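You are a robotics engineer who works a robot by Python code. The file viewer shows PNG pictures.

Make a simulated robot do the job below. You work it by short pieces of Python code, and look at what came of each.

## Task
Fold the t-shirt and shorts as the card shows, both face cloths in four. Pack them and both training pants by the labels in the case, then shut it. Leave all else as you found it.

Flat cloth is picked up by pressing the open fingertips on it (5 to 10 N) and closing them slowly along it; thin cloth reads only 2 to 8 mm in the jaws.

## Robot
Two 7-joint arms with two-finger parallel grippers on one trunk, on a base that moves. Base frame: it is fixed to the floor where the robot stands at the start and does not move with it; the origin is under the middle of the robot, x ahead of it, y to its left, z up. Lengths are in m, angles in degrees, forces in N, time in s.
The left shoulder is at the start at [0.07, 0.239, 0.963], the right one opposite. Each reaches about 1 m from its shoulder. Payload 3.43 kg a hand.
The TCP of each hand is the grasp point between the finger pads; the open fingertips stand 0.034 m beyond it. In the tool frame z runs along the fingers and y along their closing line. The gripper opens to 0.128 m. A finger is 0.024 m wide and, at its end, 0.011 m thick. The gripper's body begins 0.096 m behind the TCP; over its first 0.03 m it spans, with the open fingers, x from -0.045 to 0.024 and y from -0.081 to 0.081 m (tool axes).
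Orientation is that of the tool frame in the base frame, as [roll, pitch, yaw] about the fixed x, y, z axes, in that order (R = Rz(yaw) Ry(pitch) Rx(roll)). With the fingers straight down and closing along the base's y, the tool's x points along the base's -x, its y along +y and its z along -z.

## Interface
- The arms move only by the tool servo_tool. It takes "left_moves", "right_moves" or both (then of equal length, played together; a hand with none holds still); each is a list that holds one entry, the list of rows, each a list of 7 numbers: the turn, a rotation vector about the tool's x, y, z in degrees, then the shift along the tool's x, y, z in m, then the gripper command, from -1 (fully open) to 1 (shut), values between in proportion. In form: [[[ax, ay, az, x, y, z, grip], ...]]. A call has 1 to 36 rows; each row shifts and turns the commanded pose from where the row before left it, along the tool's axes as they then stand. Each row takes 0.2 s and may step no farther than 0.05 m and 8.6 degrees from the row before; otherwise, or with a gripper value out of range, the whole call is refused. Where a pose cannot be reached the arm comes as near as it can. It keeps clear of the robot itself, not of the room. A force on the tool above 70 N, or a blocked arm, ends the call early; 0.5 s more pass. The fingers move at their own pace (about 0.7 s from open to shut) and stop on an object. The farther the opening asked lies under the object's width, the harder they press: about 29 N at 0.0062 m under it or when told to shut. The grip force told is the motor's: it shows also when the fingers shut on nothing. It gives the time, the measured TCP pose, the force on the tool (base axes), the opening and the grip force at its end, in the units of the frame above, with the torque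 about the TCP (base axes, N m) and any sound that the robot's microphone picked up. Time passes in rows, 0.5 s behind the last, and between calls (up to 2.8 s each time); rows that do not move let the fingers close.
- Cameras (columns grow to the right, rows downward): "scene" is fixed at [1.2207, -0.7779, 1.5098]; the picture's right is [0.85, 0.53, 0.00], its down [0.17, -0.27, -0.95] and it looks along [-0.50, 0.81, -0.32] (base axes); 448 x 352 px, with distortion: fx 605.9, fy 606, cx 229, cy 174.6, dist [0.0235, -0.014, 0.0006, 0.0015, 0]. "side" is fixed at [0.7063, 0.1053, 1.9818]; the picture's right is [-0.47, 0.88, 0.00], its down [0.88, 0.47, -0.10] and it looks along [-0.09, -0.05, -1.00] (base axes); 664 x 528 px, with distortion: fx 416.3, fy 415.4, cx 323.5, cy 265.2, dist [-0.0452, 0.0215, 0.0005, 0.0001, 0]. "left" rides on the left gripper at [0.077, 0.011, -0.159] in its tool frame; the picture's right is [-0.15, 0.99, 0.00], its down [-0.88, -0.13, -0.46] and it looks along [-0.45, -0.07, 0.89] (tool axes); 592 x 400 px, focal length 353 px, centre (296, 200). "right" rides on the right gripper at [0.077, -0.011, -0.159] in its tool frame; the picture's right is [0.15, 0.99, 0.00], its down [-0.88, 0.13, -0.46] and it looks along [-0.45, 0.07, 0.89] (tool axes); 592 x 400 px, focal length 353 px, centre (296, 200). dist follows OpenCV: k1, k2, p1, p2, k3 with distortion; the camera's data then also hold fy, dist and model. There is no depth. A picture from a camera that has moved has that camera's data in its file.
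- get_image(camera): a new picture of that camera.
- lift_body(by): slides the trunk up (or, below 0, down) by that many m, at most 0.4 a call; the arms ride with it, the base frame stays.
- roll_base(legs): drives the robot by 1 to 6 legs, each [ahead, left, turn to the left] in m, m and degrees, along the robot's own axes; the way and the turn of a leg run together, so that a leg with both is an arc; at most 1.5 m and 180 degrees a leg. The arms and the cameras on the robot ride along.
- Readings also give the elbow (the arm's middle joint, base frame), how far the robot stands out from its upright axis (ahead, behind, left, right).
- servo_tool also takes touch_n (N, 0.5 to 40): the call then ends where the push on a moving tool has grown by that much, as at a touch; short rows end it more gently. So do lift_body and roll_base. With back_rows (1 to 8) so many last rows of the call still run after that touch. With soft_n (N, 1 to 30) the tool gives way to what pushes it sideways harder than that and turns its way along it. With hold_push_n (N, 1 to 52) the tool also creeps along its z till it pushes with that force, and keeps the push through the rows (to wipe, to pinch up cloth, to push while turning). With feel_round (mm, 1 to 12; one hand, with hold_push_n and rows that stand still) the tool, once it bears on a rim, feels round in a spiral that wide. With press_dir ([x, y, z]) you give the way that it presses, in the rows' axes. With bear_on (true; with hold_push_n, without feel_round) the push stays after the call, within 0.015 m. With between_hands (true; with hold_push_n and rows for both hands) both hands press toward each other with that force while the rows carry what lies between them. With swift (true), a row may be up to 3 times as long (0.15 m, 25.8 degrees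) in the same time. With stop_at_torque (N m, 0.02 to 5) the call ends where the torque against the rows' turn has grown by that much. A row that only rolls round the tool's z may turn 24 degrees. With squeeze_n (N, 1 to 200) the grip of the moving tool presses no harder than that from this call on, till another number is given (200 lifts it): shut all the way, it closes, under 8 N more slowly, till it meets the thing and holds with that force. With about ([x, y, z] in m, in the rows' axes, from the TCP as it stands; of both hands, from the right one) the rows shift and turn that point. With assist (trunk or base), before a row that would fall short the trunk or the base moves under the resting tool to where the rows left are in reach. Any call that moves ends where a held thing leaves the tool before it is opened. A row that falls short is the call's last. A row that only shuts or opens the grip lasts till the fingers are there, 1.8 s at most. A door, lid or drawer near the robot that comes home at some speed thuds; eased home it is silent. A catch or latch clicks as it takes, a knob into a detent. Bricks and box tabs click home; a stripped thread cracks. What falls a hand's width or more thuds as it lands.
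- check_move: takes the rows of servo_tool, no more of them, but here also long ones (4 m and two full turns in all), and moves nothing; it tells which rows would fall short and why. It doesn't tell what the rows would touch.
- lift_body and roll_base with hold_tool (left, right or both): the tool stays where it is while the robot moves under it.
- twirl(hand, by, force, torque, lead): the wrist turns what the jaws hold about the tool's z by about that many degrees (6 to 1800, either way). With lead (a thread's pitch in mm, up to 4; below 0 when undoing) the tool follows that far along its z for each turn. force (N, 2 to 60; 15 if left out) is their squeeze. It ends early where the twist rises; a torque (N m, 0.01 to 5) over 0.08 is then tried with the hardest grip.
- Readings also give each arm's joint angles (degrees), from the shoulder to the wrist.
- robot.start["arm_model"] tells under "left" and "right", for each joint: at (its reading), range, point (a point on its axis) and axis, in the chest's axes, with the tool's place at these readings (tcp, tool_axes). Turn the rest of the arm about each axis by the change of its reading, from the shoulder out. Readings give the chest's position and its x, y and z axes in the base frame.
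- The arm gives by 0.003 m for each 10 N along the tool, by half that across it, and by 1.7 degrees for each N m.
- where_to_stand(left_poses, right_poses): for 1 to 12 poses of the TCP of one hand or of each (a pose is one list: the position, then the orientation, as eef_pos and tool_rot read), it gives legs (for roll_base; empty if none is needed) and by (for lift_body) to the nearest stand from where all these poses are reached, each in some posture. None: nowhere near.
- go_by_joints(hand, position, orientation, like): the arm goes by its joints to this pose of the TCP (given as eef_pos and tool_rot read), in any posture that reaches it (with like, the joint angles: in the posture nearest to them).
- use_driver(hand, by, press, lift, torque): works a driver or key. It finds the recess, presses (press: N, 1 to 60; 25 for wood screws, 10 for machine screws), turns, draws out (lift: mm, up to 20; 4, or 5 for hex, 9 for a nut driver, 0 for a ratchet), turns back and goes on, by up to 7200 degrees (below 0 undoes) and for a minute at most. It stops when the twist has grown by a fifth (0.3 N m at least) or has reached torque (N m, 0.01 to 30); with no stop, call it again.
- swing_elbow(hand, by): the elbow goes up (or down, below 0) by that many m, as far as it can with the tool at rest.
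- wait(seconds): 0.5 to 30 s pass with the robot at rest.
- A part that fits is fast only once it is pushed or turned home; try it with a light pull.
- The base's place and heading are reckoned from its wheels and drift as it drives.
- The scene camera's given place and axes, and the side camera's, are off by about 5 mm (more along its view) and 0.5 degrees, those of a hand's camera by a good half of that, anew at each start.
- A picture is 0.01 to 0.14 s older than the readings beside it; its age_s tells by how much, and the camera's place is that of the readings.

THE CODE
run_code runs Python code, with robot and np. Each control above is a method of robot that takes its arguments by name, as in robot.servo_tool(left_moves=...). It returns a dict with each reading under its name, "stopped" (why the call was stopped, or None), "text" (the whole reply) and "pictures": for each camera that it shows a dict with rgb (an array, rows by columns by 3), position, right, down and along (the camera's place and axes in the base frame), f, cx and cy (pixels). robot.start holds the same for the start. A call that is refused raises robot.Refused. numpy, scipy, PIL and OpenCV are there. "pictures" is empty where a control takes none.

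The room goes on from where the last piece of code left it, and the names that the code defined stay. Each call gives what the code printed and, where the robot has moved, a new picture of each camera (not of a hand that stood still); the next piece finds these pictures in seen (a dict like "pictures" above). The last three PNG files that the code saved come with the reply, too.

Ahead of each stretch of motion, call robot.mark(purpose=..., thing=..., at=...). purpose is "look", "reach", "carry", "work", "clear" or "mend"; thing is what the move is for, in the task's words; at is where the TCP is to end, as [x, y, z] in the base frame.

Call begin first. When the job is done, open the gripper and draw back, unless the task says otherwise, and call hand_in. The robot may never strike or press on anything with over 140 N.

Request:
begin()

```text
The code runs in /workdir/runs/start0.
clock: 0.0
left_eef_pos: [0.4811, 0.3344, 1.2755]
left_tool_rot: [-179.9, 0.0, -180.0]
left_contact_force: [0.0, 0.0, 0.0]
left_ft_torque: [0.0, 0.0, 0.0]
left_finger_gap: 0.128
left_grasp_force: 0.1
left_joint angles: [165.9, 24.3, -146.7, 62.2, 149.0, -115.2, 16.1]
left_elbow: [0.193, 0.399, 1.342]
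right_eef_pos: [0.4998, -0.1511, 1.1977]
right_tool_rot: [-179.9, -0.1, -180.0]
right_contact_force: [0.0, 0.0, 0.0]
right_ft_torque: [0.0, 0.0, 0.0]
right_finger_gap: 0.128
right_grasp_force: 0.1
right_joint angles: [155.7, 20.4, -123.8, 76.9, -32.2, 103.2, -135.7]
right_elbow: [0.256, -0.363, 1.33]
trunk travel left (down, up): [-0.443, 0.497]
robot x, y, heading: [0.0038, 0.0032, -0.1]
stands out: [0.56, 0.3, 0.48, 0.45]
chest position: [0.0014, 0.0002, 0.964]
chest axes: [[1.0, -0.0001, -0.0015], [0.0001, 1.0, -0.0002], [0.0015, 0.0002, 1.0]]
at 0 s; pictures: scene, right, left, side
```

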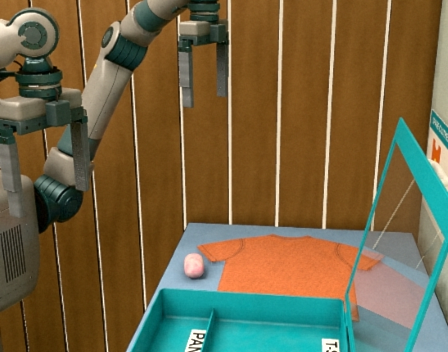

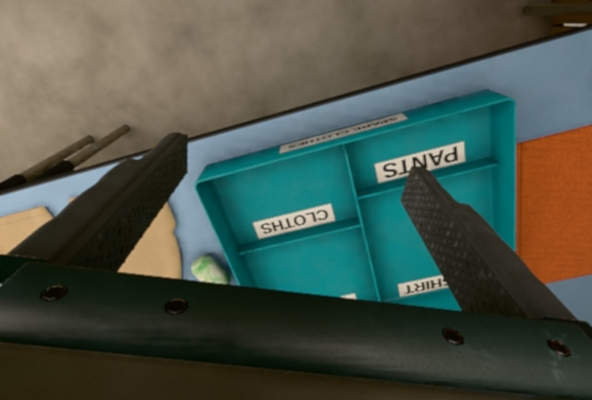

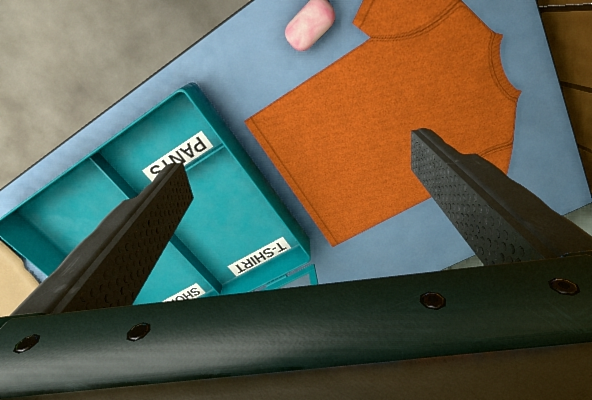

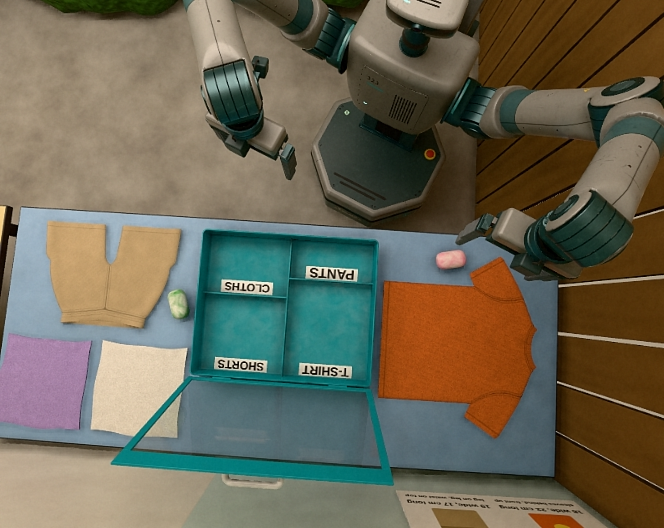

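```python
import cv2, json
from PIL import Image
s=robot.start
print(s.keys())
for k,v in s['pictures'].items():
    print(k,{a:b for a,b in v.items() if a!='rgb'})
print(s['arm_model'])
print(s['text'])
def save(name,arr,scale=1,box=None,rot=0):
    im=Image.fromarray(arr)
    if box: im=im.crop(box)
    if scale!=1: im=im.resize((int(im.width*scale),int(im.height*scale)),Image.LANCZOS)
    if rot: im=im.rotate(rot,expand=True)
    im.save(name)
P=s['pictures']
save('side.png',P['side']['rgb'],2)
save('card.png',P['side']['rgb'],5,(380,470,664,528),180)
save('scene.png',P['scene']['rgb'],3)
```

```text
dict_keys(['stopped', 'text', 'clock', 'left_eef_pos', 'left_tool_rot', 'left_contact_force', 'left_ft_torque', 'left_finger_gap', 'left_grasp_force', 'left_joint angles', 'left_elbow', 'right_eef_pos', 'right_tool_rot', 'right_contact_force', 'right_ft_torque', 'right_finger_gap', 'right_grasp_force', 'right_joint angles', 'right_elbow', 'trunk travel left (down, up)', 'robot x, y, heading', 'stands out', 'chest position', 'chest axes', 'pictures', 'arm_model'])
scene {'position': array([ 1.2207, -0.7779,  1.5098]), 'right': array([0.85  , 0.5267, 0.    ]), 'down': array([ 0.1669, -0.2694, -0.9485]), 'along': array([-0.4996,  0.8062, -0.3169]), 'f': 605.9, 'cx': 229.0, 'cy': 174.6, 'fy': 606.0, 'dist': array([ 0.0235, -0.014 ,  0.0006,  0.0015,  0.    ]), 'model': 'radial', 'age_s': 0.084}
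right {'position': array([ 0.4222, -0.1618,  1.3574]), 'right': array([-0.1466,  0.9892, -0.0018]), 'down': array([0.8807, 0.1312, 0.455 ]), 'along': array([ 0.4503,  0.0652, -0.8906]), 'f': 353.1, 'cx': 296.0, 'cy': 200.0, 'age_s': 0.094}
left {'position': array([0.4046, 0.3463, 1.4334]), 'right': array([ 0.1462,  0.9893, -0.0017]), 'down': array([ 0.8802, -0.1293,  0.4567]), 'along': array([ 0.4516, -0.0683, -0.8896]), 'f': 353.1, 'cx': 296.0, 'cy': 200.0, 'age_s': 0.089}
side {'position': array([0.7063, 0.1053, 1.9818]), 'right': array([-0.472 ,  0.8816,  0.    ]), 'down': array([ 0.8773,  0.4697, -0.0983]), 'along': array([-0.0867, -0.0464, -0.9952]), 'f': 416.3, 'cx': 323.5, 'cy': 265.2, 'fy': 415.4, 'dist': array([-0.0452,  0.0215,  0.0005,  0.0001,  0.    ]), 'model': 'radial', 'age_s': 0.09}
{'left': {'at': [165.94, 24.31, -146.68, 62.19, 148.97, -115.16, 16.14], 'range': [[-66.0, 170.0], [-23.0, 147.0], [-147.0, 147.0], [2.0, 144.0], [-164.0, 164.0], [-115.0, 115.0], [-172.0, 172.0]], 'point': [[0.0686, 0.1631, -0.0008], [0.0686, 0.2392, -0.0008], [0.0969, 0.2921, 0.1129], [0.1911, 0.3992, 0.3787], [0.2778, 0.3917, 0.4501], [0.4765, 0.3343, 0.5481], [0.4767, 0.3342, 0.4931]], 'axis': [[0.0, -1.0, -0.0002], [-0.9704, -0.0001, 0.2415], [-0.2201, -0.4115, -0.8844], [0.45, 0.7616, -0.4663], [-0.8682, 0.2508, -0.4282], [-0.2778, -0.9606, 0.0005], [-0.0031, 0.0015, 1.0]], 'slides': [False, False, False, False, False, False, False], 'tcp': [0.4773, 0.3339, 0.3121], 'tool_axes': [[-1.0, -0.0003, -0.0031], [-0.0003, 1.0, -0.0015], [0.0031, -0.0015, -1.0]]}, 'right': {'at': [155.68, 20.36, -123.78, 76.94, -32.24, 103.17, -135.71], 'range': [[-66.0, 170.0], [-23.0, 147.0], [-147.0, 147.0], [2.0, 144.0], [-164.0, 164.0], [-115.0, 115.0], [-172.0, 172.0]], 'point': [[0.0686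, -0.1635, -0.0009], [0.0686, -0.2396, -0.0009], [0.118, -0.2844, 0.109], [0.2539, -0.3634, 0.3665], [0.3365, -0.3069, 0.418], [0.4959, -0.1512, 0.4701], [0.496, -0.1512, 0.4151]], 'axis': [[0.0, -1.0, -0.0002], [0.9119, 0.0001, -0.4104], [0.3848, -0.3481, 0.8548], [-0.6785, 0.5212, 0.5177], [0.6965, 0.6803, 0.228], [-0.6984, 0.7157, -0.0021], [0.0016, -0.0014, -1.0]], 'slides': [False, False, False, False, False, False, False], 'tcp': [0.4963, -0.1515, 0.2341], 'tool_axes': [[-1.0, -0.0002, -0.0016], [-0.0002, 1.0, -0.0014], [0.0016, -0.0014, -1.0]]}}
clock: 0.0
left_eef_pos: [0.4811, 0.3344, 1.2755]
left_tool_rot: [-179.9, 0.0, -180.0]
left_contact_force: [0.0, 0.0, 0.0]
left_ft_torque: [0.0, 0.0, 0.0]
left_finger_gap: 0.128
left_grasp_force: 0.1
left_joint angles: [165.9, 24.3, -146.7, 62.2, 149.0, -115.2, 16.1]
left_elbow: [0.193, 0.399, 1.342]
right_eef_pos: [0.4998, -0.1511, 1.1977]
right_tool_rot: [-179.9, -0.1, -180.0]
right_contact_force: [0.0, 0.0, 0.0]
right_ft_torque: [0.0, 0.0, 0.0]
right_finger_gap: 0.128
right_grasp_force: 0.1
right_joint angles: [155.7, 20.4, -123.8, 76.9, -32.2, 103.2, -135.7]
right_elbow: [0.256, -0.363, 1.33]
trunk travel left (down, up): [-0.443, 0.497]
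robot x, y, heading: [0.0038, 0.0032, -0.1]
stands out: [0.56, 0.3, 0.48, 0.45]
chest position: [0.0014, 0.0002, 0.964]
chest axes: [[1.0, -0.0001, -0.0015], [0.0001, 1.0, -0.0002], [0.0015, 0.0002, 1.0]]
at 0 s; pictures: side.png, card.png, scene.png
```

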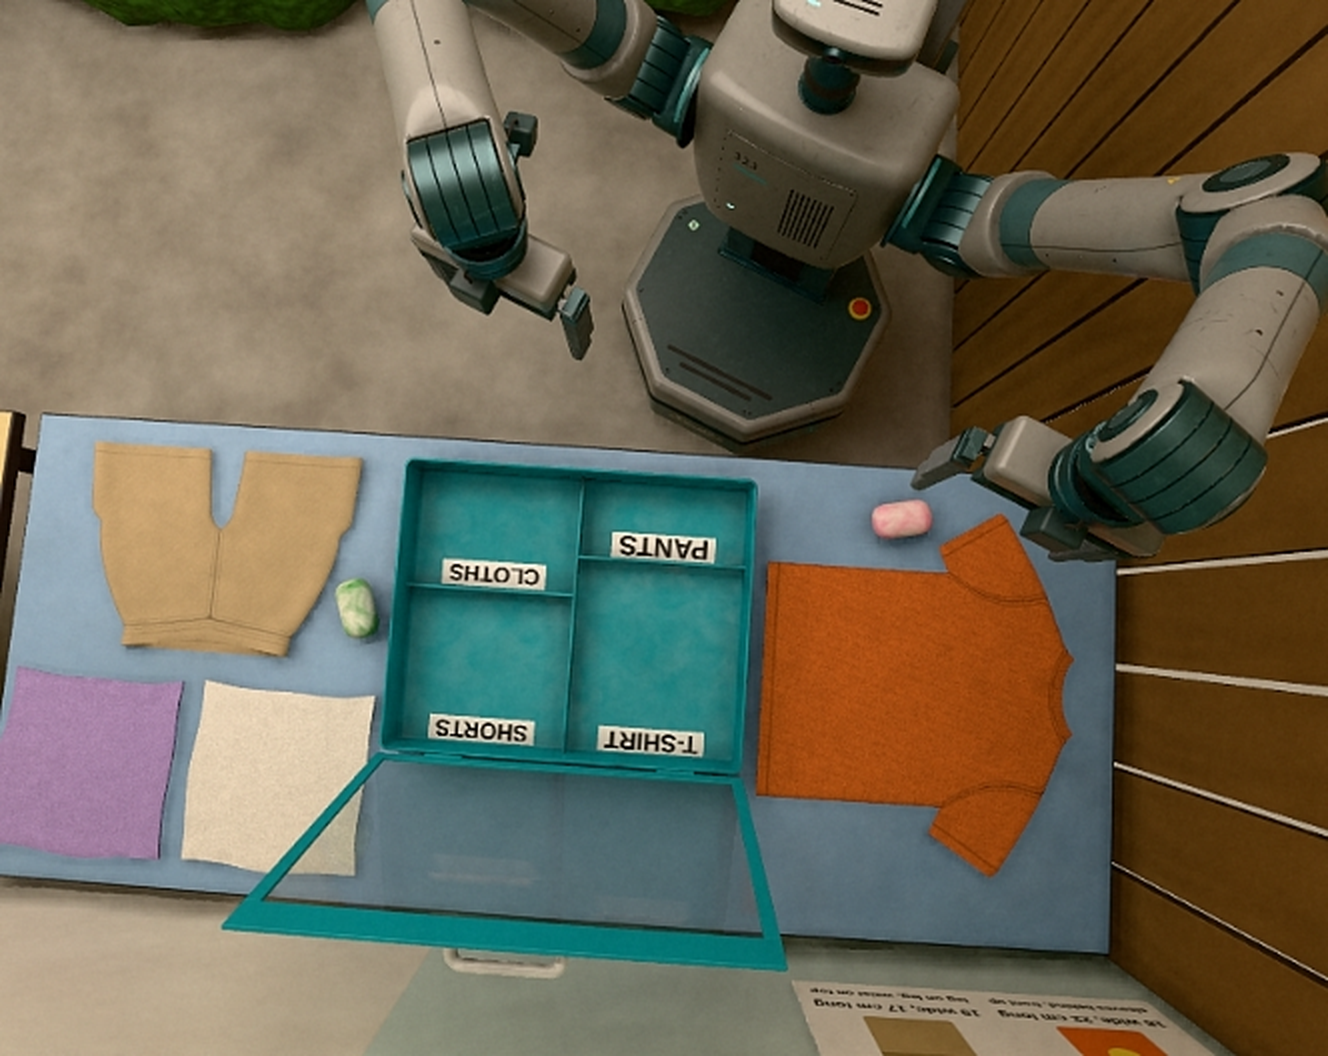

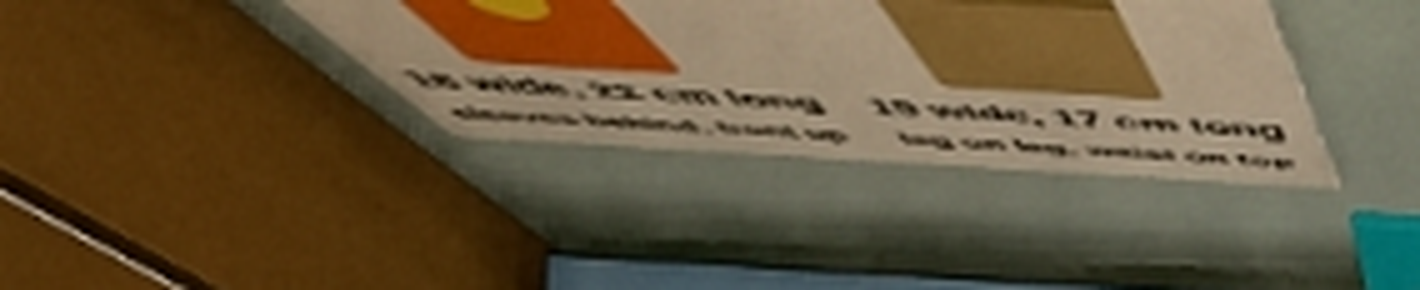

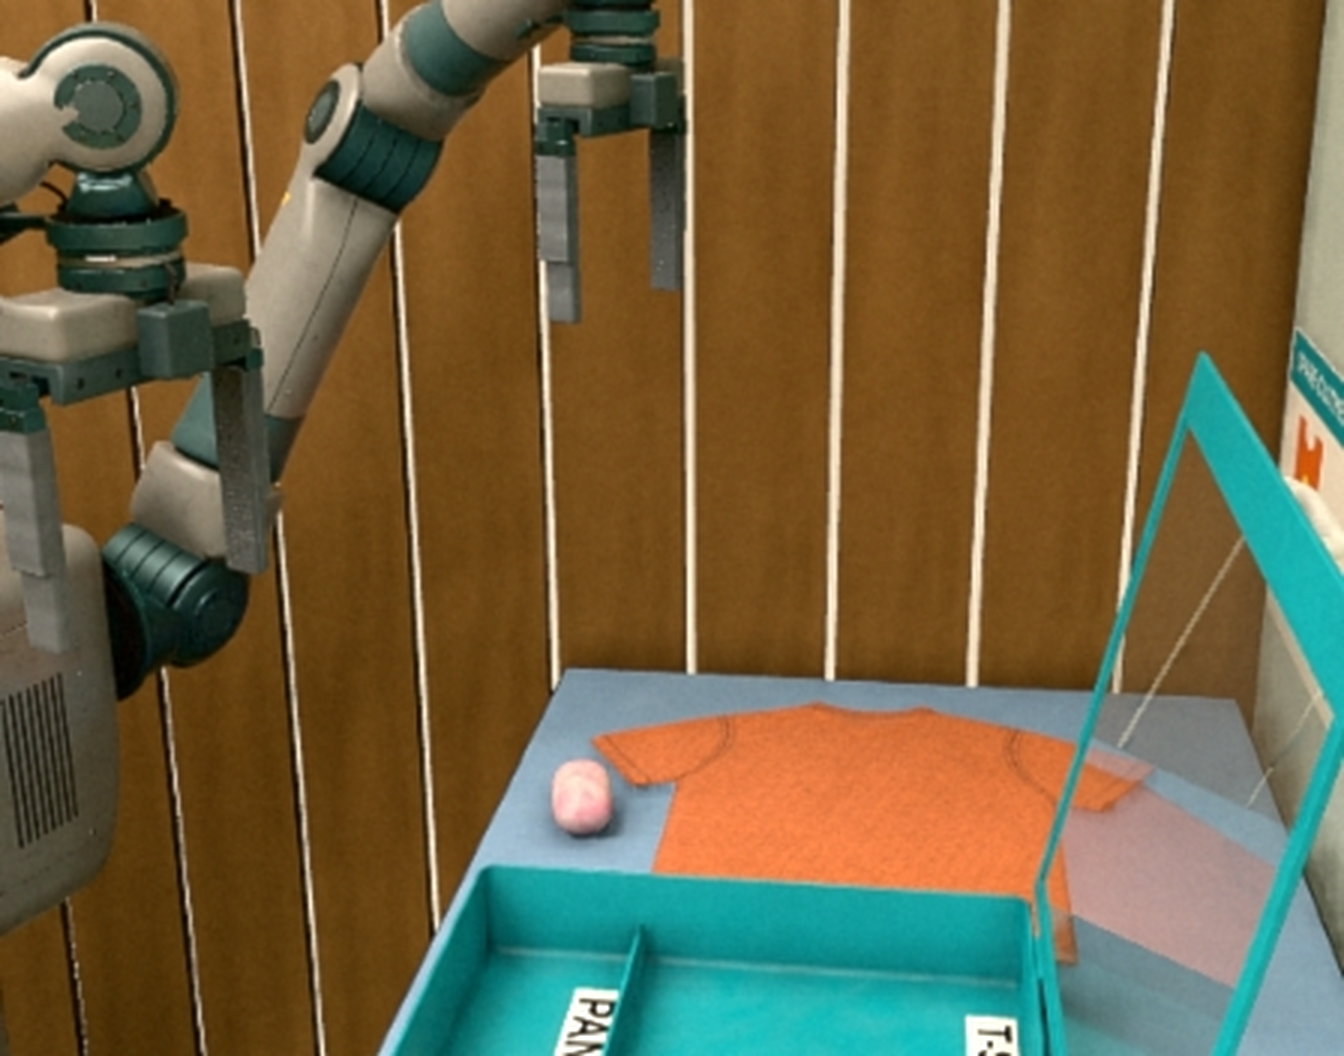

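```python
from scipy.spatial.transform import Rotation as Rot
def camK(c):
    return np.array([[c['f'],0,c['cx']],[0,c.get('fy',c['f']),c['cy']],[0,0,1.]]), np.array(c.get('dist',np.zeros(5)),float)
def camR(c):
    M=np.array([c['right'],c['down'],c['along']],float)
    u,_,vt=np.linalg.svd(M); return u@vt
def ray(c,uv):
    K,d=camK(c)
    p=cv2.undistortPointsIter(np.array(uv,float).reshape(-1,1,2),K,d,None,None,(3,50,1e-9)).reshape(2)
    v=camR(c).T@np.array([p[0],p[1],1.]); return np.array(c['position'],float),v/np.linalg.norm(v)
def onz(c,uv,z):
    o,v=ray(c,uv); return o+v*(z-o[2])/v[2]
def proj(c,X):
    X=np.array(X,float).reshape(-1,3); K,d=camK(c)
    Y=(X-c['position'])@camR(c).T
    x=Y[:,0]/Y[:,2]; y=Y[:,1]/Y[:,2]; r2=x*x+y*y
    k1,k2,p1,p2,k3=d
    f=1+k1*r2+k2*r2*r2+k3*r2**3
    xd=x*f+2*p1*x*y+p2*(r2+2*x*x); yd=y*f+p1*(r2+2*y*y)+2*p2*x*y
    uv=np.stack([K[0,0]*xd+K[0,2],K[1,1]*yd+K[1,2]],1)
    uv[Y[:,2]<=0.01]=-1e4
    return uv
def tri(obs):
    A=np.zeros((3,3));b=np.zeros(3)
    for c,uv in obs:
        o,v=ray(c,uv); M=np.eye(3)-np.outer(v,v); A+=M;b+=M@o
    X=np.linalg.solve(A,b)
    return X,[np.round(proj(c,X)[0]-np.array(uv),1) for c,uv in obs]
np.set_printoptions(precision=4,suppress=True,linewidth=150)
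S,C,L,Rr=P['side'],P['scene'],P['left'],P['right']
print('table near-left corner',tri([(S,(557.5,238)),(C,(189,223))]))
print('table far-left',tri([(S,(554,476)),(C,(411.5,233)),(L,(591,203))]))
print('shirt hem near',tri([(S,(384,281)),(L,(245,121))]))
print('shirt hem far',tri([(S,(378.5,397)),(L,(332,246)),(C,(358.5,320.5))]))
print('neck near',tri([(S,(536.5,329)),(L,(502,35)),(C,(271.5,234.5))]))
print('neck far',tri([(S,(535.5,367.5)),(L,(521,92)),(C,(308,236.5))]))
print('sleeve near tip',tri([(S,(501.5,257)),(C,(197,246.5))]))
print('sleeve near under',tri([(S,(470,274)),(C,(212.5,262)),(L,(353,22))]))
print('case near left top',tri([(S,(379,240)),(C,(161,289)),(L,(192,82)),(Rr,(514,96))]))
print('lid top left',tri([(S,(393,484.5)),(C,(400.5,117))]))
print('pink',tri([(S,(450.5,259.5)),(C,(194,265.5)),(L,(310,24))]))
print('green',tri([(S,(178.5,304)),(Rr,(210,270))]))
save('l.png',L['rgb'],2);save('r.png',Rr['rgb'],2)
```

```text
table near-left corner (array([0.2037, 0.6241, 0.7753]), [array([0.1, 0.8]), array([-0.8, -0.1])])
table far-left (array([0.8197, 0.8915, 0.7905]), [array([-1.1, -0.9]), array([ 2.1, -1.6]), array([-1.1, -2.4])])
shirt hem near (array([0.5592, 0.2256, 0.7769]), [array([0., 0.]), array([-0., -0.])])
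shirt hem far (array([0.8547, 0.3587, 0.7881]), [array([-0.4, -1.5]), array([ 0. , -0.6]), array([ 2.2, -0.6])])
neck near (array([0.4739, 0.6772, 0.7826]), [array([-0.1, -0.5]), array([-2.5, -2.7]), array([ 2.4, -0.8])])
neck far (array([0.5728, 0.7199, 0.7847]), [array([-0.2, -1.2]), array([-2.6, -2.6]), array([ 3.1, -1.2])])
sleeve near tip (array([0.3301, 0.496 , 0.7779]), [array([-0.1, -1.3]), array([1.4, 0.1])])
sleeve near under (array([0.4213, 0.4364, 0.7798]), [array([-0. , -0.7]), array([ 1.5, -0.1]), array([-0.9, -1. ])])
case near left top (array([0.4698, 0.1589, 0.8417]), [array([ 1.8, -0.1]), array([2.6, 1.3]), array([-4.6,  0.9]), array([ 1.1, -2. ])])
lid top left (array([0.9104, 0.3485, 1.2519]), [array([ 0.2, -4.2]), array([ 3.5, -1.1])])
pink (array([0.4137, 0.3639, 0.7982]), [array([ 0.4, -0.8]), array([1.9, 0.2]), array([-1.7, -0.8])])
green (array([ 0.8994, -0.2687,  0.7788]), [array([-0.5, -0.1]), array([ 0.7, -0.2])])
at 0 s; pictures: l.png, r.png
```

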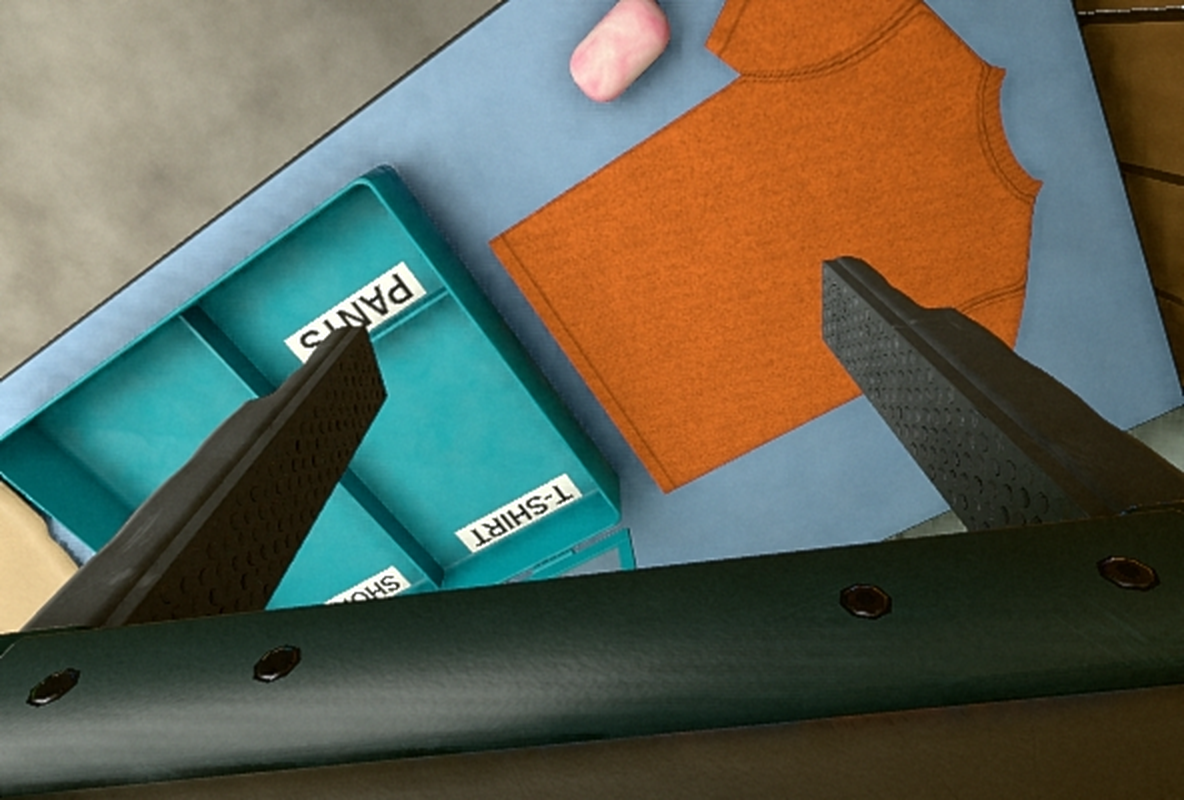

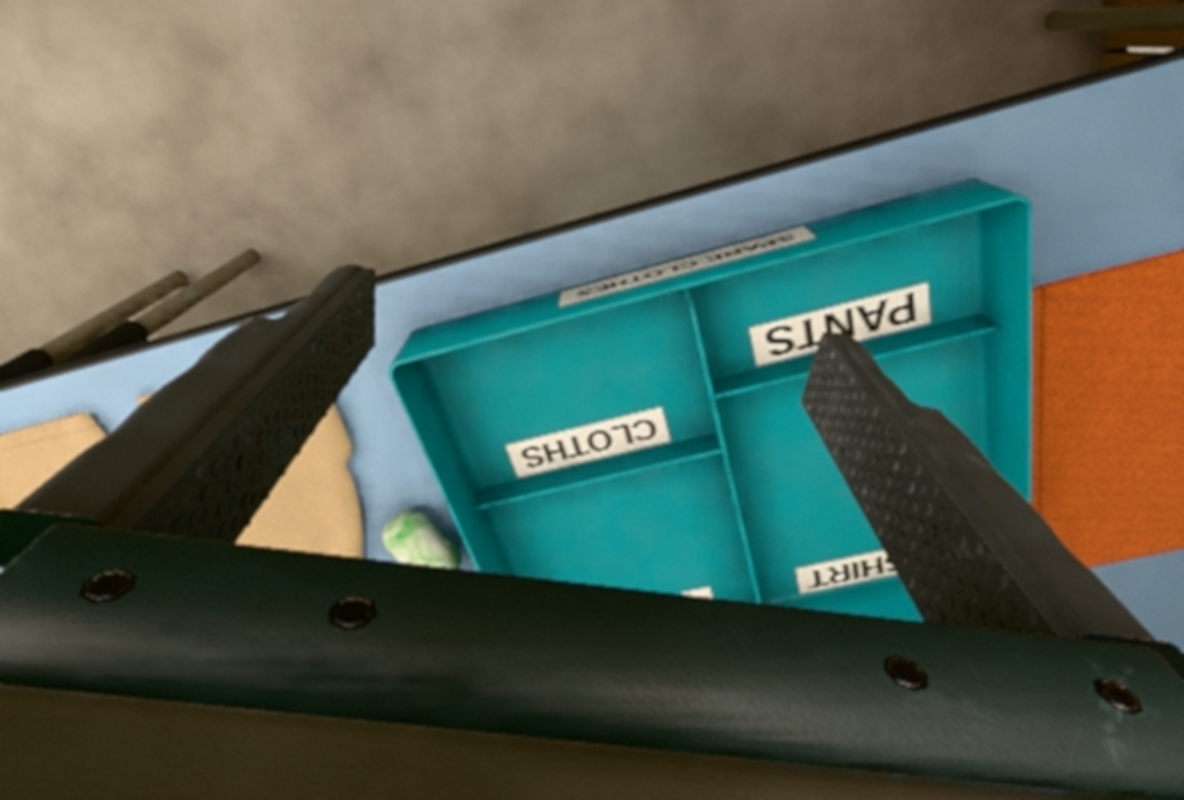

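```python
ZT=0.777
a=onz(S,(20,207),ZT); b=onz(S,(470,234),ZT); print(a,b)
dv=(b-a)/np.linalg.norm(b-a); print('edge dir',np.degrees(np.arctan2(dv[1],dv[0]))-90)
a2=onz(S,(3,438),ZT); b2=onz(S,(554,476),ZT); print(a2,b2,np.degrees(np.arctan2(*(b2-a2)[[1,0]]))-90)
TH=np.radians(25.0)
def setframe(th):
    global TH,EU,EV,RT
    TH=th; EU=np.array([np.cos(TH),np.sin(TH),0]); EV=np.array([-np.sin(TH),np.cos(TH),0]); RT=np.array([EU,EV,[0,0,1]]).T
setframe(TH)
def W(p): return RT@np.array(p,float)   # table->base
def T(p): return RT.T@np.array(p,float)
def rect(c,name,u0,u1,v0,v1,z,ppm=1000,grid=0.05,draw=True,pts=()):
    # picture: up=+u, left=+v
    us=u1-np.arange(int((u1-u0)*ppm))/ppm; vs=v1-np.arange(int((v1-v0)*ppm))/ppm
    U,V=np.meshgrid(us,vs,indexing='ij')
    X=U[...,None]*EU+V[...,None]*EV+np.array([0,0,z])
    uv=proj(c,X).reshape(len(us),len(vs),2).astype(np.float32)
    im=cv2.remap(c['rgb'],uv[...,0],uv[...,1],cv2.INTER_CUBIC)
    raw=im.copy()
    if draw:
        ov=im.copy()
        for u in np.arange(np.ceil(u0/grid)*grid,u1,grid):
            y=int(round((u1-u)*ppm)); cv2.line(ov,(0,y),(im.shape[1],y),(255,255,255),1)
        for v in np.arange(np.ceil(v0/grid)*grid,v1,grid):
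            x=int(round((v1-v)*ppm)); cv2.line(ov,(x,0),(x,im.shape[0]),(255,255,255),1)
        im=cv2.addWeighted(im,0.75,ov,0.25,0)
        for u in np.arange(np.ceil(u0/grid)*grid,u1,grid):
            y=int(round((u1-u)*ppm)); cv2.putText(im,'%.2f'%u,(2,y-2),0,0.4,(255,255,0),1)
        for v in np.arange(np.ceil(v0/grid)*grid,v1,grid):
            x=int(round((v1-v)*ppm)); cv2.putText(im,'%.2f'%v,(x+1,12),0,0.36,(255,255,0),1)
        for p in pts:
            cv2.circle(im,(int(round((v1-p[1])*ppm)),int(round((u1-p[0])*ppm))),3,(255,0,255),-1)
    if name: Image.fromarray(im).save(name)
    return raw
rect(S,'top.png',0.35,1.2,-1.25,0.55,ZT,ppm=900)
for n,p in dict(case=[0.4698,0.1589,0.8417],lid=[0.9104,0.3485,1.2519],corner=[0.8197,0.8915,0.79],c2=[0.2037, 0.6241, 0.7753]).items(): print(n,T(p))
```

```text
[ 0.8765 -0.839   0.777 ] [0.3159 0.3859 0.777 ]
edge dir 24.59045815240762
[ 1.4706 -0.5232  0.777 ] [0.822  0.9042 0.777 ] 24.438336985913693
case [ 0.4929 -0.0545  0.8417]
lid [ 0.9724 -0.0689  1.2519]
corner [1.1197 0.4616 0.79  ]
c2 [0.4484 0.4795 0.7753]
at 0 s; pictures: top.png
```

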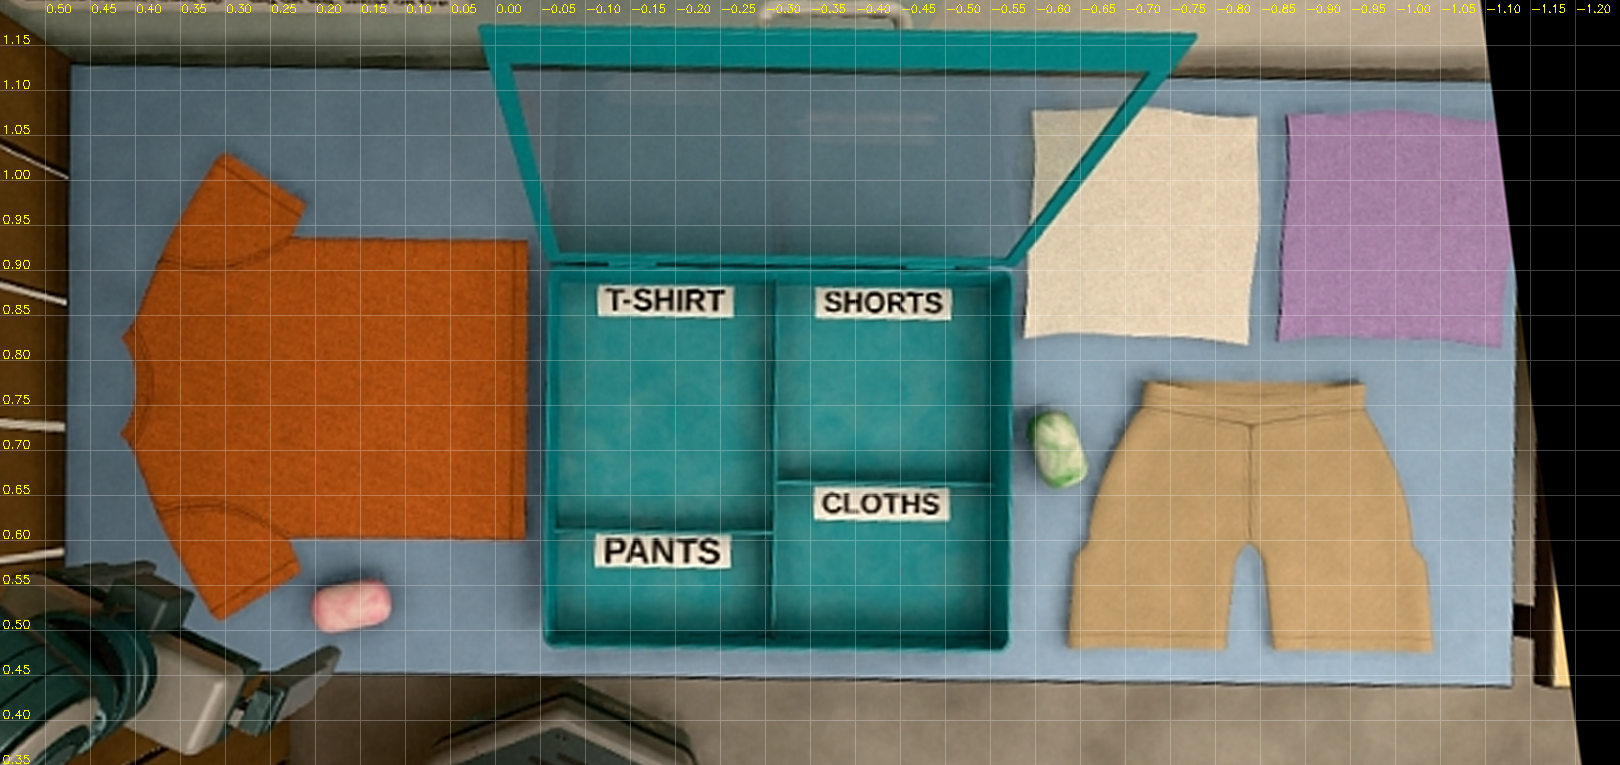

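```python
setframe(np.radians(24.5))
def pic(cam):
    r=robot.get_image(camera=cam); return r['pictures'][cam]
def avg(cam,n=6):
    ps=[pic(cam) for i in range(n)]
    c=dict(ps[-1]); c['rgb']=np.clip(np.mean([p['rgb'].astype(float) for p in ps],0)+0.5,0,255).astype(np.uint8); return c
S0=avg('side',10); C0=avg('scene',6)
def rectplane(c,name,O,A,B,a0,a1,b0,b1,ppm=1500):
    # picture right = A, picture down = B  (base vectors)
    aa=a0+np.arange(int((a1-a0)*ppm))/ppm; bb=b0+np.arange(int((b1-b0)*ppm))/ppm
    Bm,Am=np.meshgrid(bb,aa,indexing='ij')
    X=O+Am[...,None]*A+Bm[...,None]*B
    uv=proj(c,X).reshape(len(bb),len(aa),2).astype(np.float32)
    im=cv2.remap(c['rgb'],uv[...,0],uv[...,1],cv2.INTER_CUBIC)
    if name: Image.fromarray(im).save(name)
    return im
rectplane(S0,'card1.png',W([1.14,0,0]),-EV,np.array([0,0,-1.]),-0.5,0.15,-1.25,-0.75)
rectplane(C0,'card2.png',W([1.14,0,0]),-EV,np.array([0,0,-1.]),-0.5,0.15,-1.35,-0.75,1000)
rect(S0,'top.png',0.35,1.2,-1.25,0.55,ZT,ppm=900)
print(robot.get_image(camera='side')['clock'] if 'clock' in robot.get_image(camera='side') else None)
```

```text
None
at 0 s; pictures: card1.png, card2.png, top.png
```

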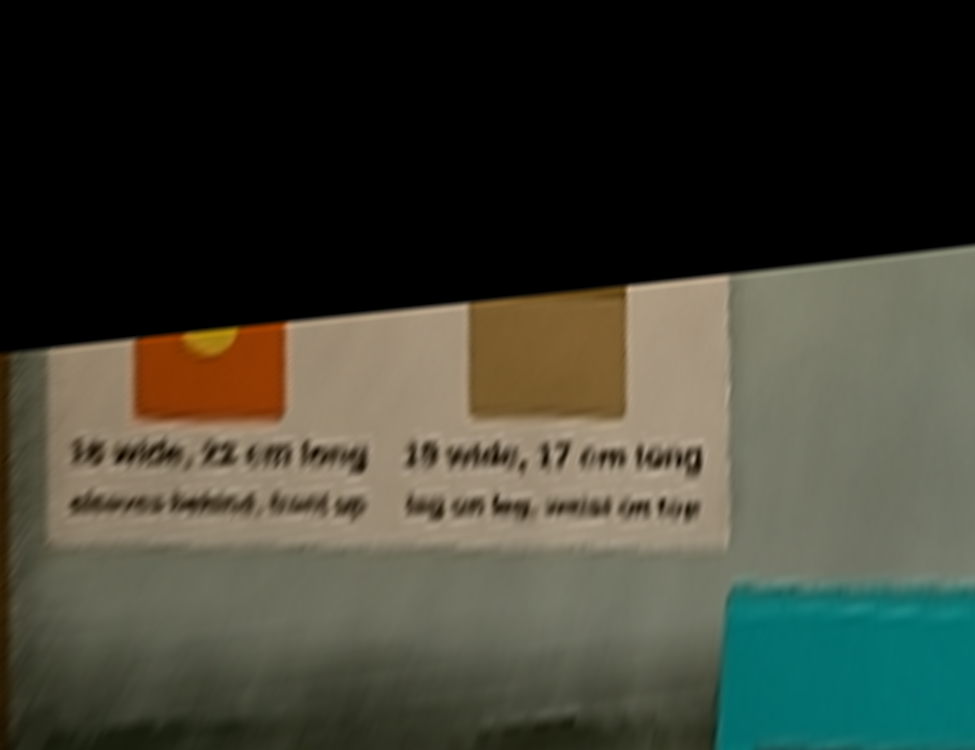

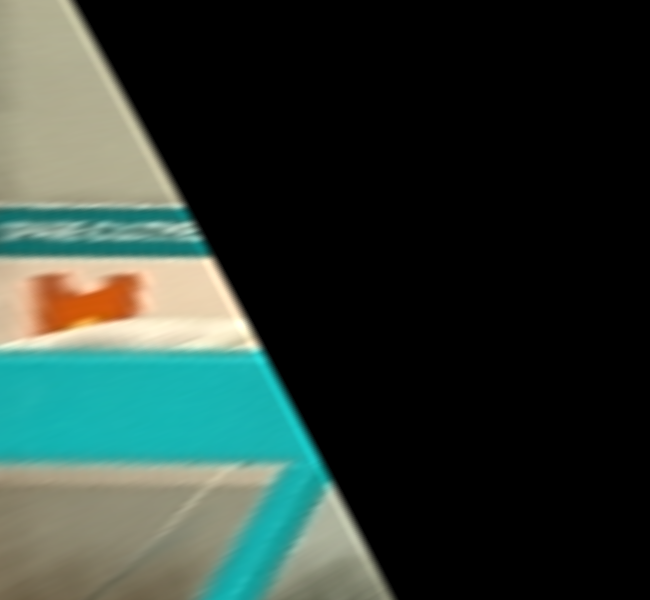

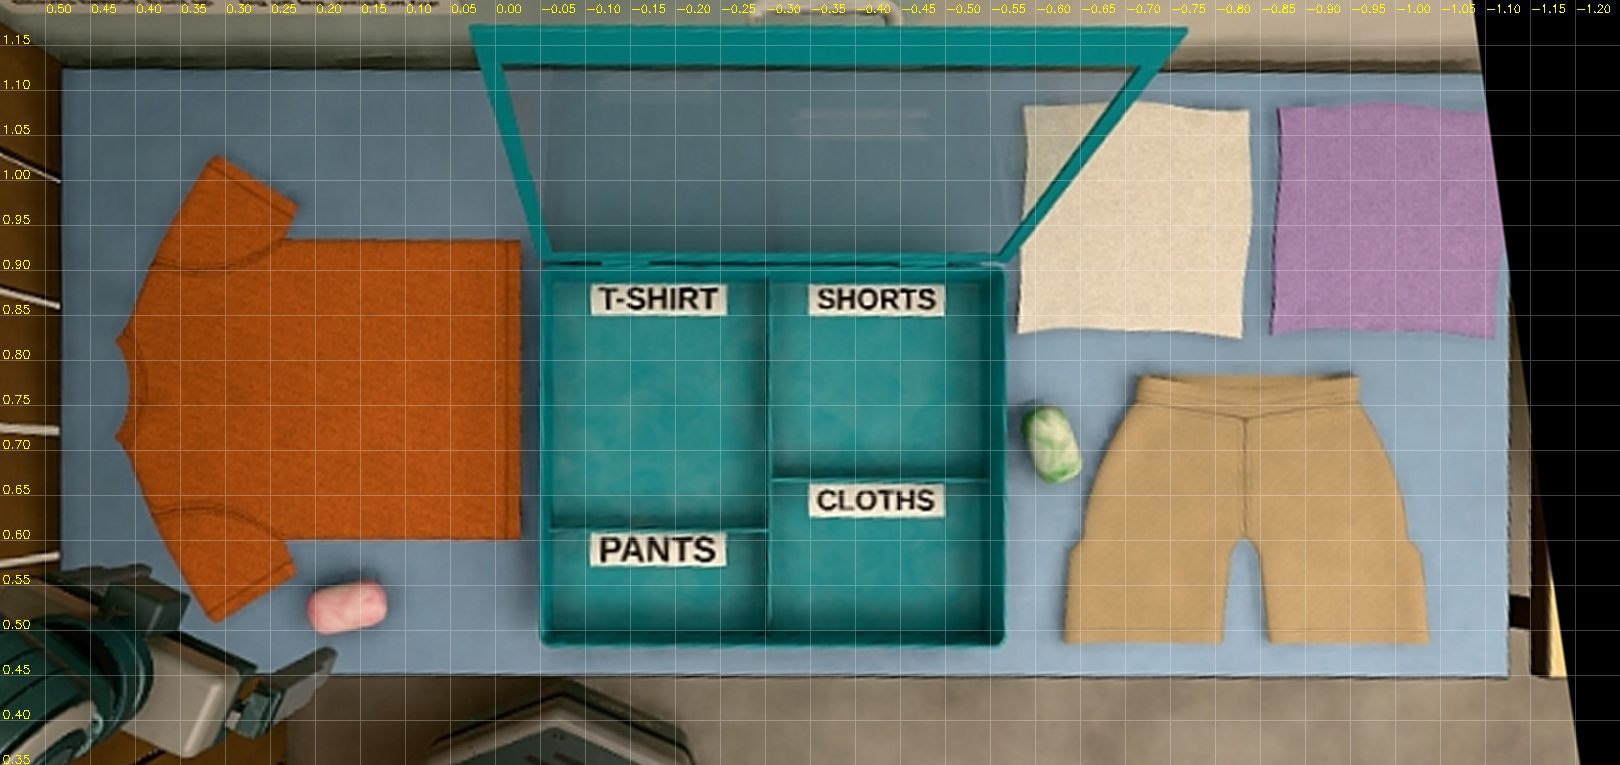

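```python
from scipy.spatial.transform import Slerp
ST=dict(robot.start)
def upd(r):
    for k,v in r.items():
        if k not in('pictures','text'): ST[k]=v
    return r
def cur(h): return np.array(ST[h+'_eef_pos'],float), Rot.from_euler('xyz',ST[h+'_tool_rot'],degrees=True)
RTr=Rot.from_matrix(RT)
DOWN=Rot.from_euler('xyz',[180,0,180],degrees=True)
def ori(yaw=0,tilt=0,roll=0):
    # table frame; yaw 0: closing along v, camera toward robot. tilt>0: fingers point toward tool -x (ahead) ; roll>0: fingers point to tool +y
    return RTr*Rot.from_euler('z',yaw,degrees=True)*Rot.from_euler('y',-tilt,degrees=True)*Rot.from_euler('x',roll,degrees=True)*DOWN
def rows_from(poses,start):
    p,R=start; rows=[]
    for (q,Q,g) in poses:
        rows.append(list((R.inv()*Q).as_rotvec(degrees=True))+list(R.inv().apply(q-p))+[float(np.clip(g,-1,1))]); p,R=q,Q
    return [[float(x) for x in r] for r in rows]
def G(gap): return 1-2*gap/0.128
print(ori(0,30).as_matrix()[:,2]@RT, ori(0,0,20).as_matrix()[:,2]@RT)
for h in('left','right'): print(h,T(cur(h)[0]),T(ST[h+'_elbow']))
tgt=(W([0.66,0.13,1.22]),ori(10,50),-1)
r=robot.check_move(left_moves=[rows_from([tgt],cur('left'))]); print(r)
# chest front
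print(T(tri([(S0,(404,112)),(C0,(10,256))])[0]),tri([(S0,(404,112)),(C0,(10,256))]))
import inspect
print([m for m in dir(robot) if not m.startswith('_')])
```

```text
[ 0.5    0.    -0.866] [-0.      0.342  -0.9397]
left [0.5765 0.1048 1.2755] [0.3411 0.283  1.342 ]
right [ 0.3921 -0.3448  1.1977] [ 0.0824 -0.4365  1.33  ]
{'stopped': None, 'text': 'every row is in reach', 'every row is in reach': '', 'pictures': {}}
[ 0.1279 -0.0097  0.8813] (array([0.1205, 0.0442, 0.8813]), [array([-0.4, -2.6]), array([3.1, 0.9])])
['Refused', 'start']
at 0 s; pictures: scene, side
```

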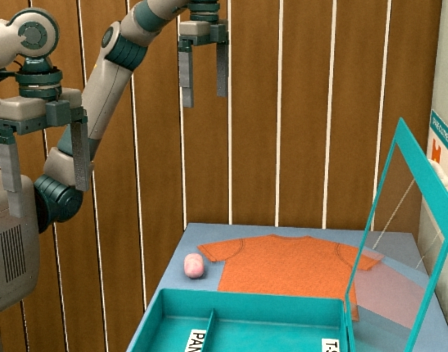

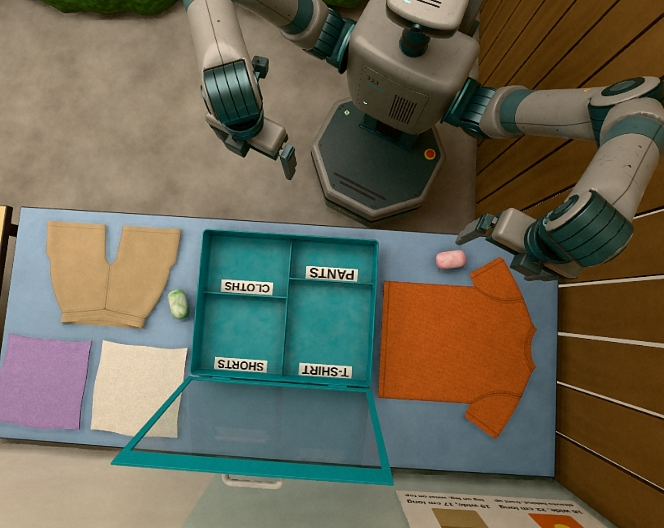

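```python
AM=robot.start['arm_model']
def fk(h,q,chest=None,axes=None):
    m=AM[h]; R=np.eye(3); t=np.zeros(3); pts=[]
    for i in range(7):
        p=np.array(m['point'][i]); a=np.array(m['axis'][i]); a=a/np.linalg.norm(a)
        pts.append(R@p+t)
        Ri=Rot.from_rotvec(a*np.radians(q[i]-m['at'][i])).as_matrix()
        t=t+R@(p-Ri@p); R=R@Ri
    tcp=R@np.array(m['tcp'])+t; Rt=R@np.array(m['tool_axes']).T
    c=np.array(ST['chest position'] if chest is None else chest); A=np.array(ST['chest axes'] if axes is None else axes).T
    return A@tcp+c, Rot.from_matrix(A@Rt), np.array(pts)@A.T+c
for h in('left','right'):
    p,R,pts=fk(h,ST[h+'_joint angles']); print(p,R.as_euler('xyz',degrees=True),pts[3])
def smooth(n):
    s=np.arange(1,n+1)/n
    # trapezoid-like ease
    return 0.5*s+0.5*(0.5-0.5*np.cos(np.pi*s))
def plan(h,wps,n=None,step=0.04,rstep=7.0,start=None,g0=None,ease=True,rnd=0.04):
    """wps: list of (pos_table, Rot, grip). Rounded polyline, sampled to n rows."""
    p0,R0=start if start else cur(h)
    if g0 is None: g0=GR[h]
    Ps=[p0]+[W(w[0]) for w in wps]; Rs=[R0]+[w[1] for w in wps]; Gs=[g0]+[w[2] for w in wps]
    cost=[max(np.linalg.norm(Ps[i+1]-Ps[i])/step,np.degrees((Rs[i].inv()*Rs[i+1]).magnitude())/rstep,1e-3) for i in range(len(wps))]
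    cs=np.r_[0,np.cumsum(cost)]
    if n is None: n=max(1,int(np.ceil(cs[-1]*(1.15 if ease else 1))))
    sl=Slerp(cs,Rot.concatenate(Rs)); Pa=np.array(Ps)
    def pos(s):
        x=np.array([np.interp(s,cs,Pa[:,k]) for k in range(3)])
        for i in range(1,len(wps)):
            w=min(rnd/step,cost[i-1]/2,cost[i]/2)
            if abs(s-cs[i])<w:
                a=Pa[i]+(Pa[i-1]-Pa[i])*w/cost[i-1]; b=Pa[i]+(Pa[i+1]-Pa[i])*w/cost[i]; t=(s-cs[i]+w)/(2*w)
                x=(1-t)**2*a+2*t*(1-t)*Pa[i]+t*t*b
        return x
    ss=(smooth(n) if ease else np.arange(1,n+1)/n)*cs[-1]; ss=np.minimum(ss,cs[-1])
    return [(pos(s),sl(s),np.interp(s,cs,Gs)) for s in ss]
GR={'left':-1.,'right':-1.}
def show(r,hs=('left','right')):
    print('t',r.get('clock'),'stopped',r.get('stopped'))
    for h in hs:
        print(h,'T',np.round(T(ST[h+'_eef_pos']),4),'rot',ST[h+'_tool_rot'],'F',np.round(T(ST[h+'_contact_force']),1),'gap',ST[h+'_finger_gap'],'gf',ST[h+'_grasp_force'],'elb',np.round(T(ST[h+'_elbow']),2),'q',ST[h+'_joint angles'])
    known=('clock','left_','right_','trunk travel','robot x','stands out','chest')
    for l in r['text'].split('\n'):
        if not l.startswith(known): print('  >',l)
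def run(poses,check=True,quiet=False,**kw):
    """poses: dict hand->list of (p,R,g)"""
    a={h+'_moves':[rows_from(v,cur(h))] for h,v in poses.items()}
    if check:
        c=robot.check_move(**a)
        if 'every row is in reach' not in c['text']:
            print('NOT RUN:',c['text']); raise RuntimeError('reach')
    r=upd(robot.servo_tool(**a,**kw))
    for h,v in poses.items(): GR[h]=float(np.clip(v[-1][2],-1,1))
    if not quiet: show(r,list(poses))
    return r
def both(wl=None,wr=None,n=None,**kw):
    d={h:w for h,w in(('left',wl),('right',wr)) if w}
    if n is None: n=max(len(plan(h,w,**kw)) for h,w in d.items())
    return {h:plan(h,w,n=n,**kw) for h,w in d.items()}
robot.mark(purpose='look',thing='the card',at=list(W([0.68,0.13,1.22])))
r=run(both([([0.68,0.13,1.22],ori(10,45),-1)],step=0.038,rstep=6.5))
LC=avg('left',4)
save('card.png',LC['rgb'],2.5,rot=180)
rectplane(LC,'card1.png',W([1.14,0,0]),-EV,np.array([0,0,-1.]),-0.5,0.15,-1.25,-0.75)
```

```text
[0.4792 0.3341 1.275 ] [-179.9063   -0.0101  179.9693] [0.1934 0.3994 1.3423]
[ 0.498  -0.1517  1.1977] [-179.9711   -0.0091  179.9506] [ 0.2557 -0.3634  1.3302]
t 3.2 stopped None
left T [0.6794 0.1305 1.2196] rot [179.8, 45.0, -145.8] F [-0.3 -0.9 -0.9] gap 0.128 gf 0.1 elb [0.39 0.39 1.27] q [161.3, 44.3, -122.7, 98.0, 94.5, -95.3, 71.6]
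  > left joints allow a turn about the tool's z of: [240.0, -100.0]
at 3 s; pictures: scene, left, side, card.png, card1.png
```

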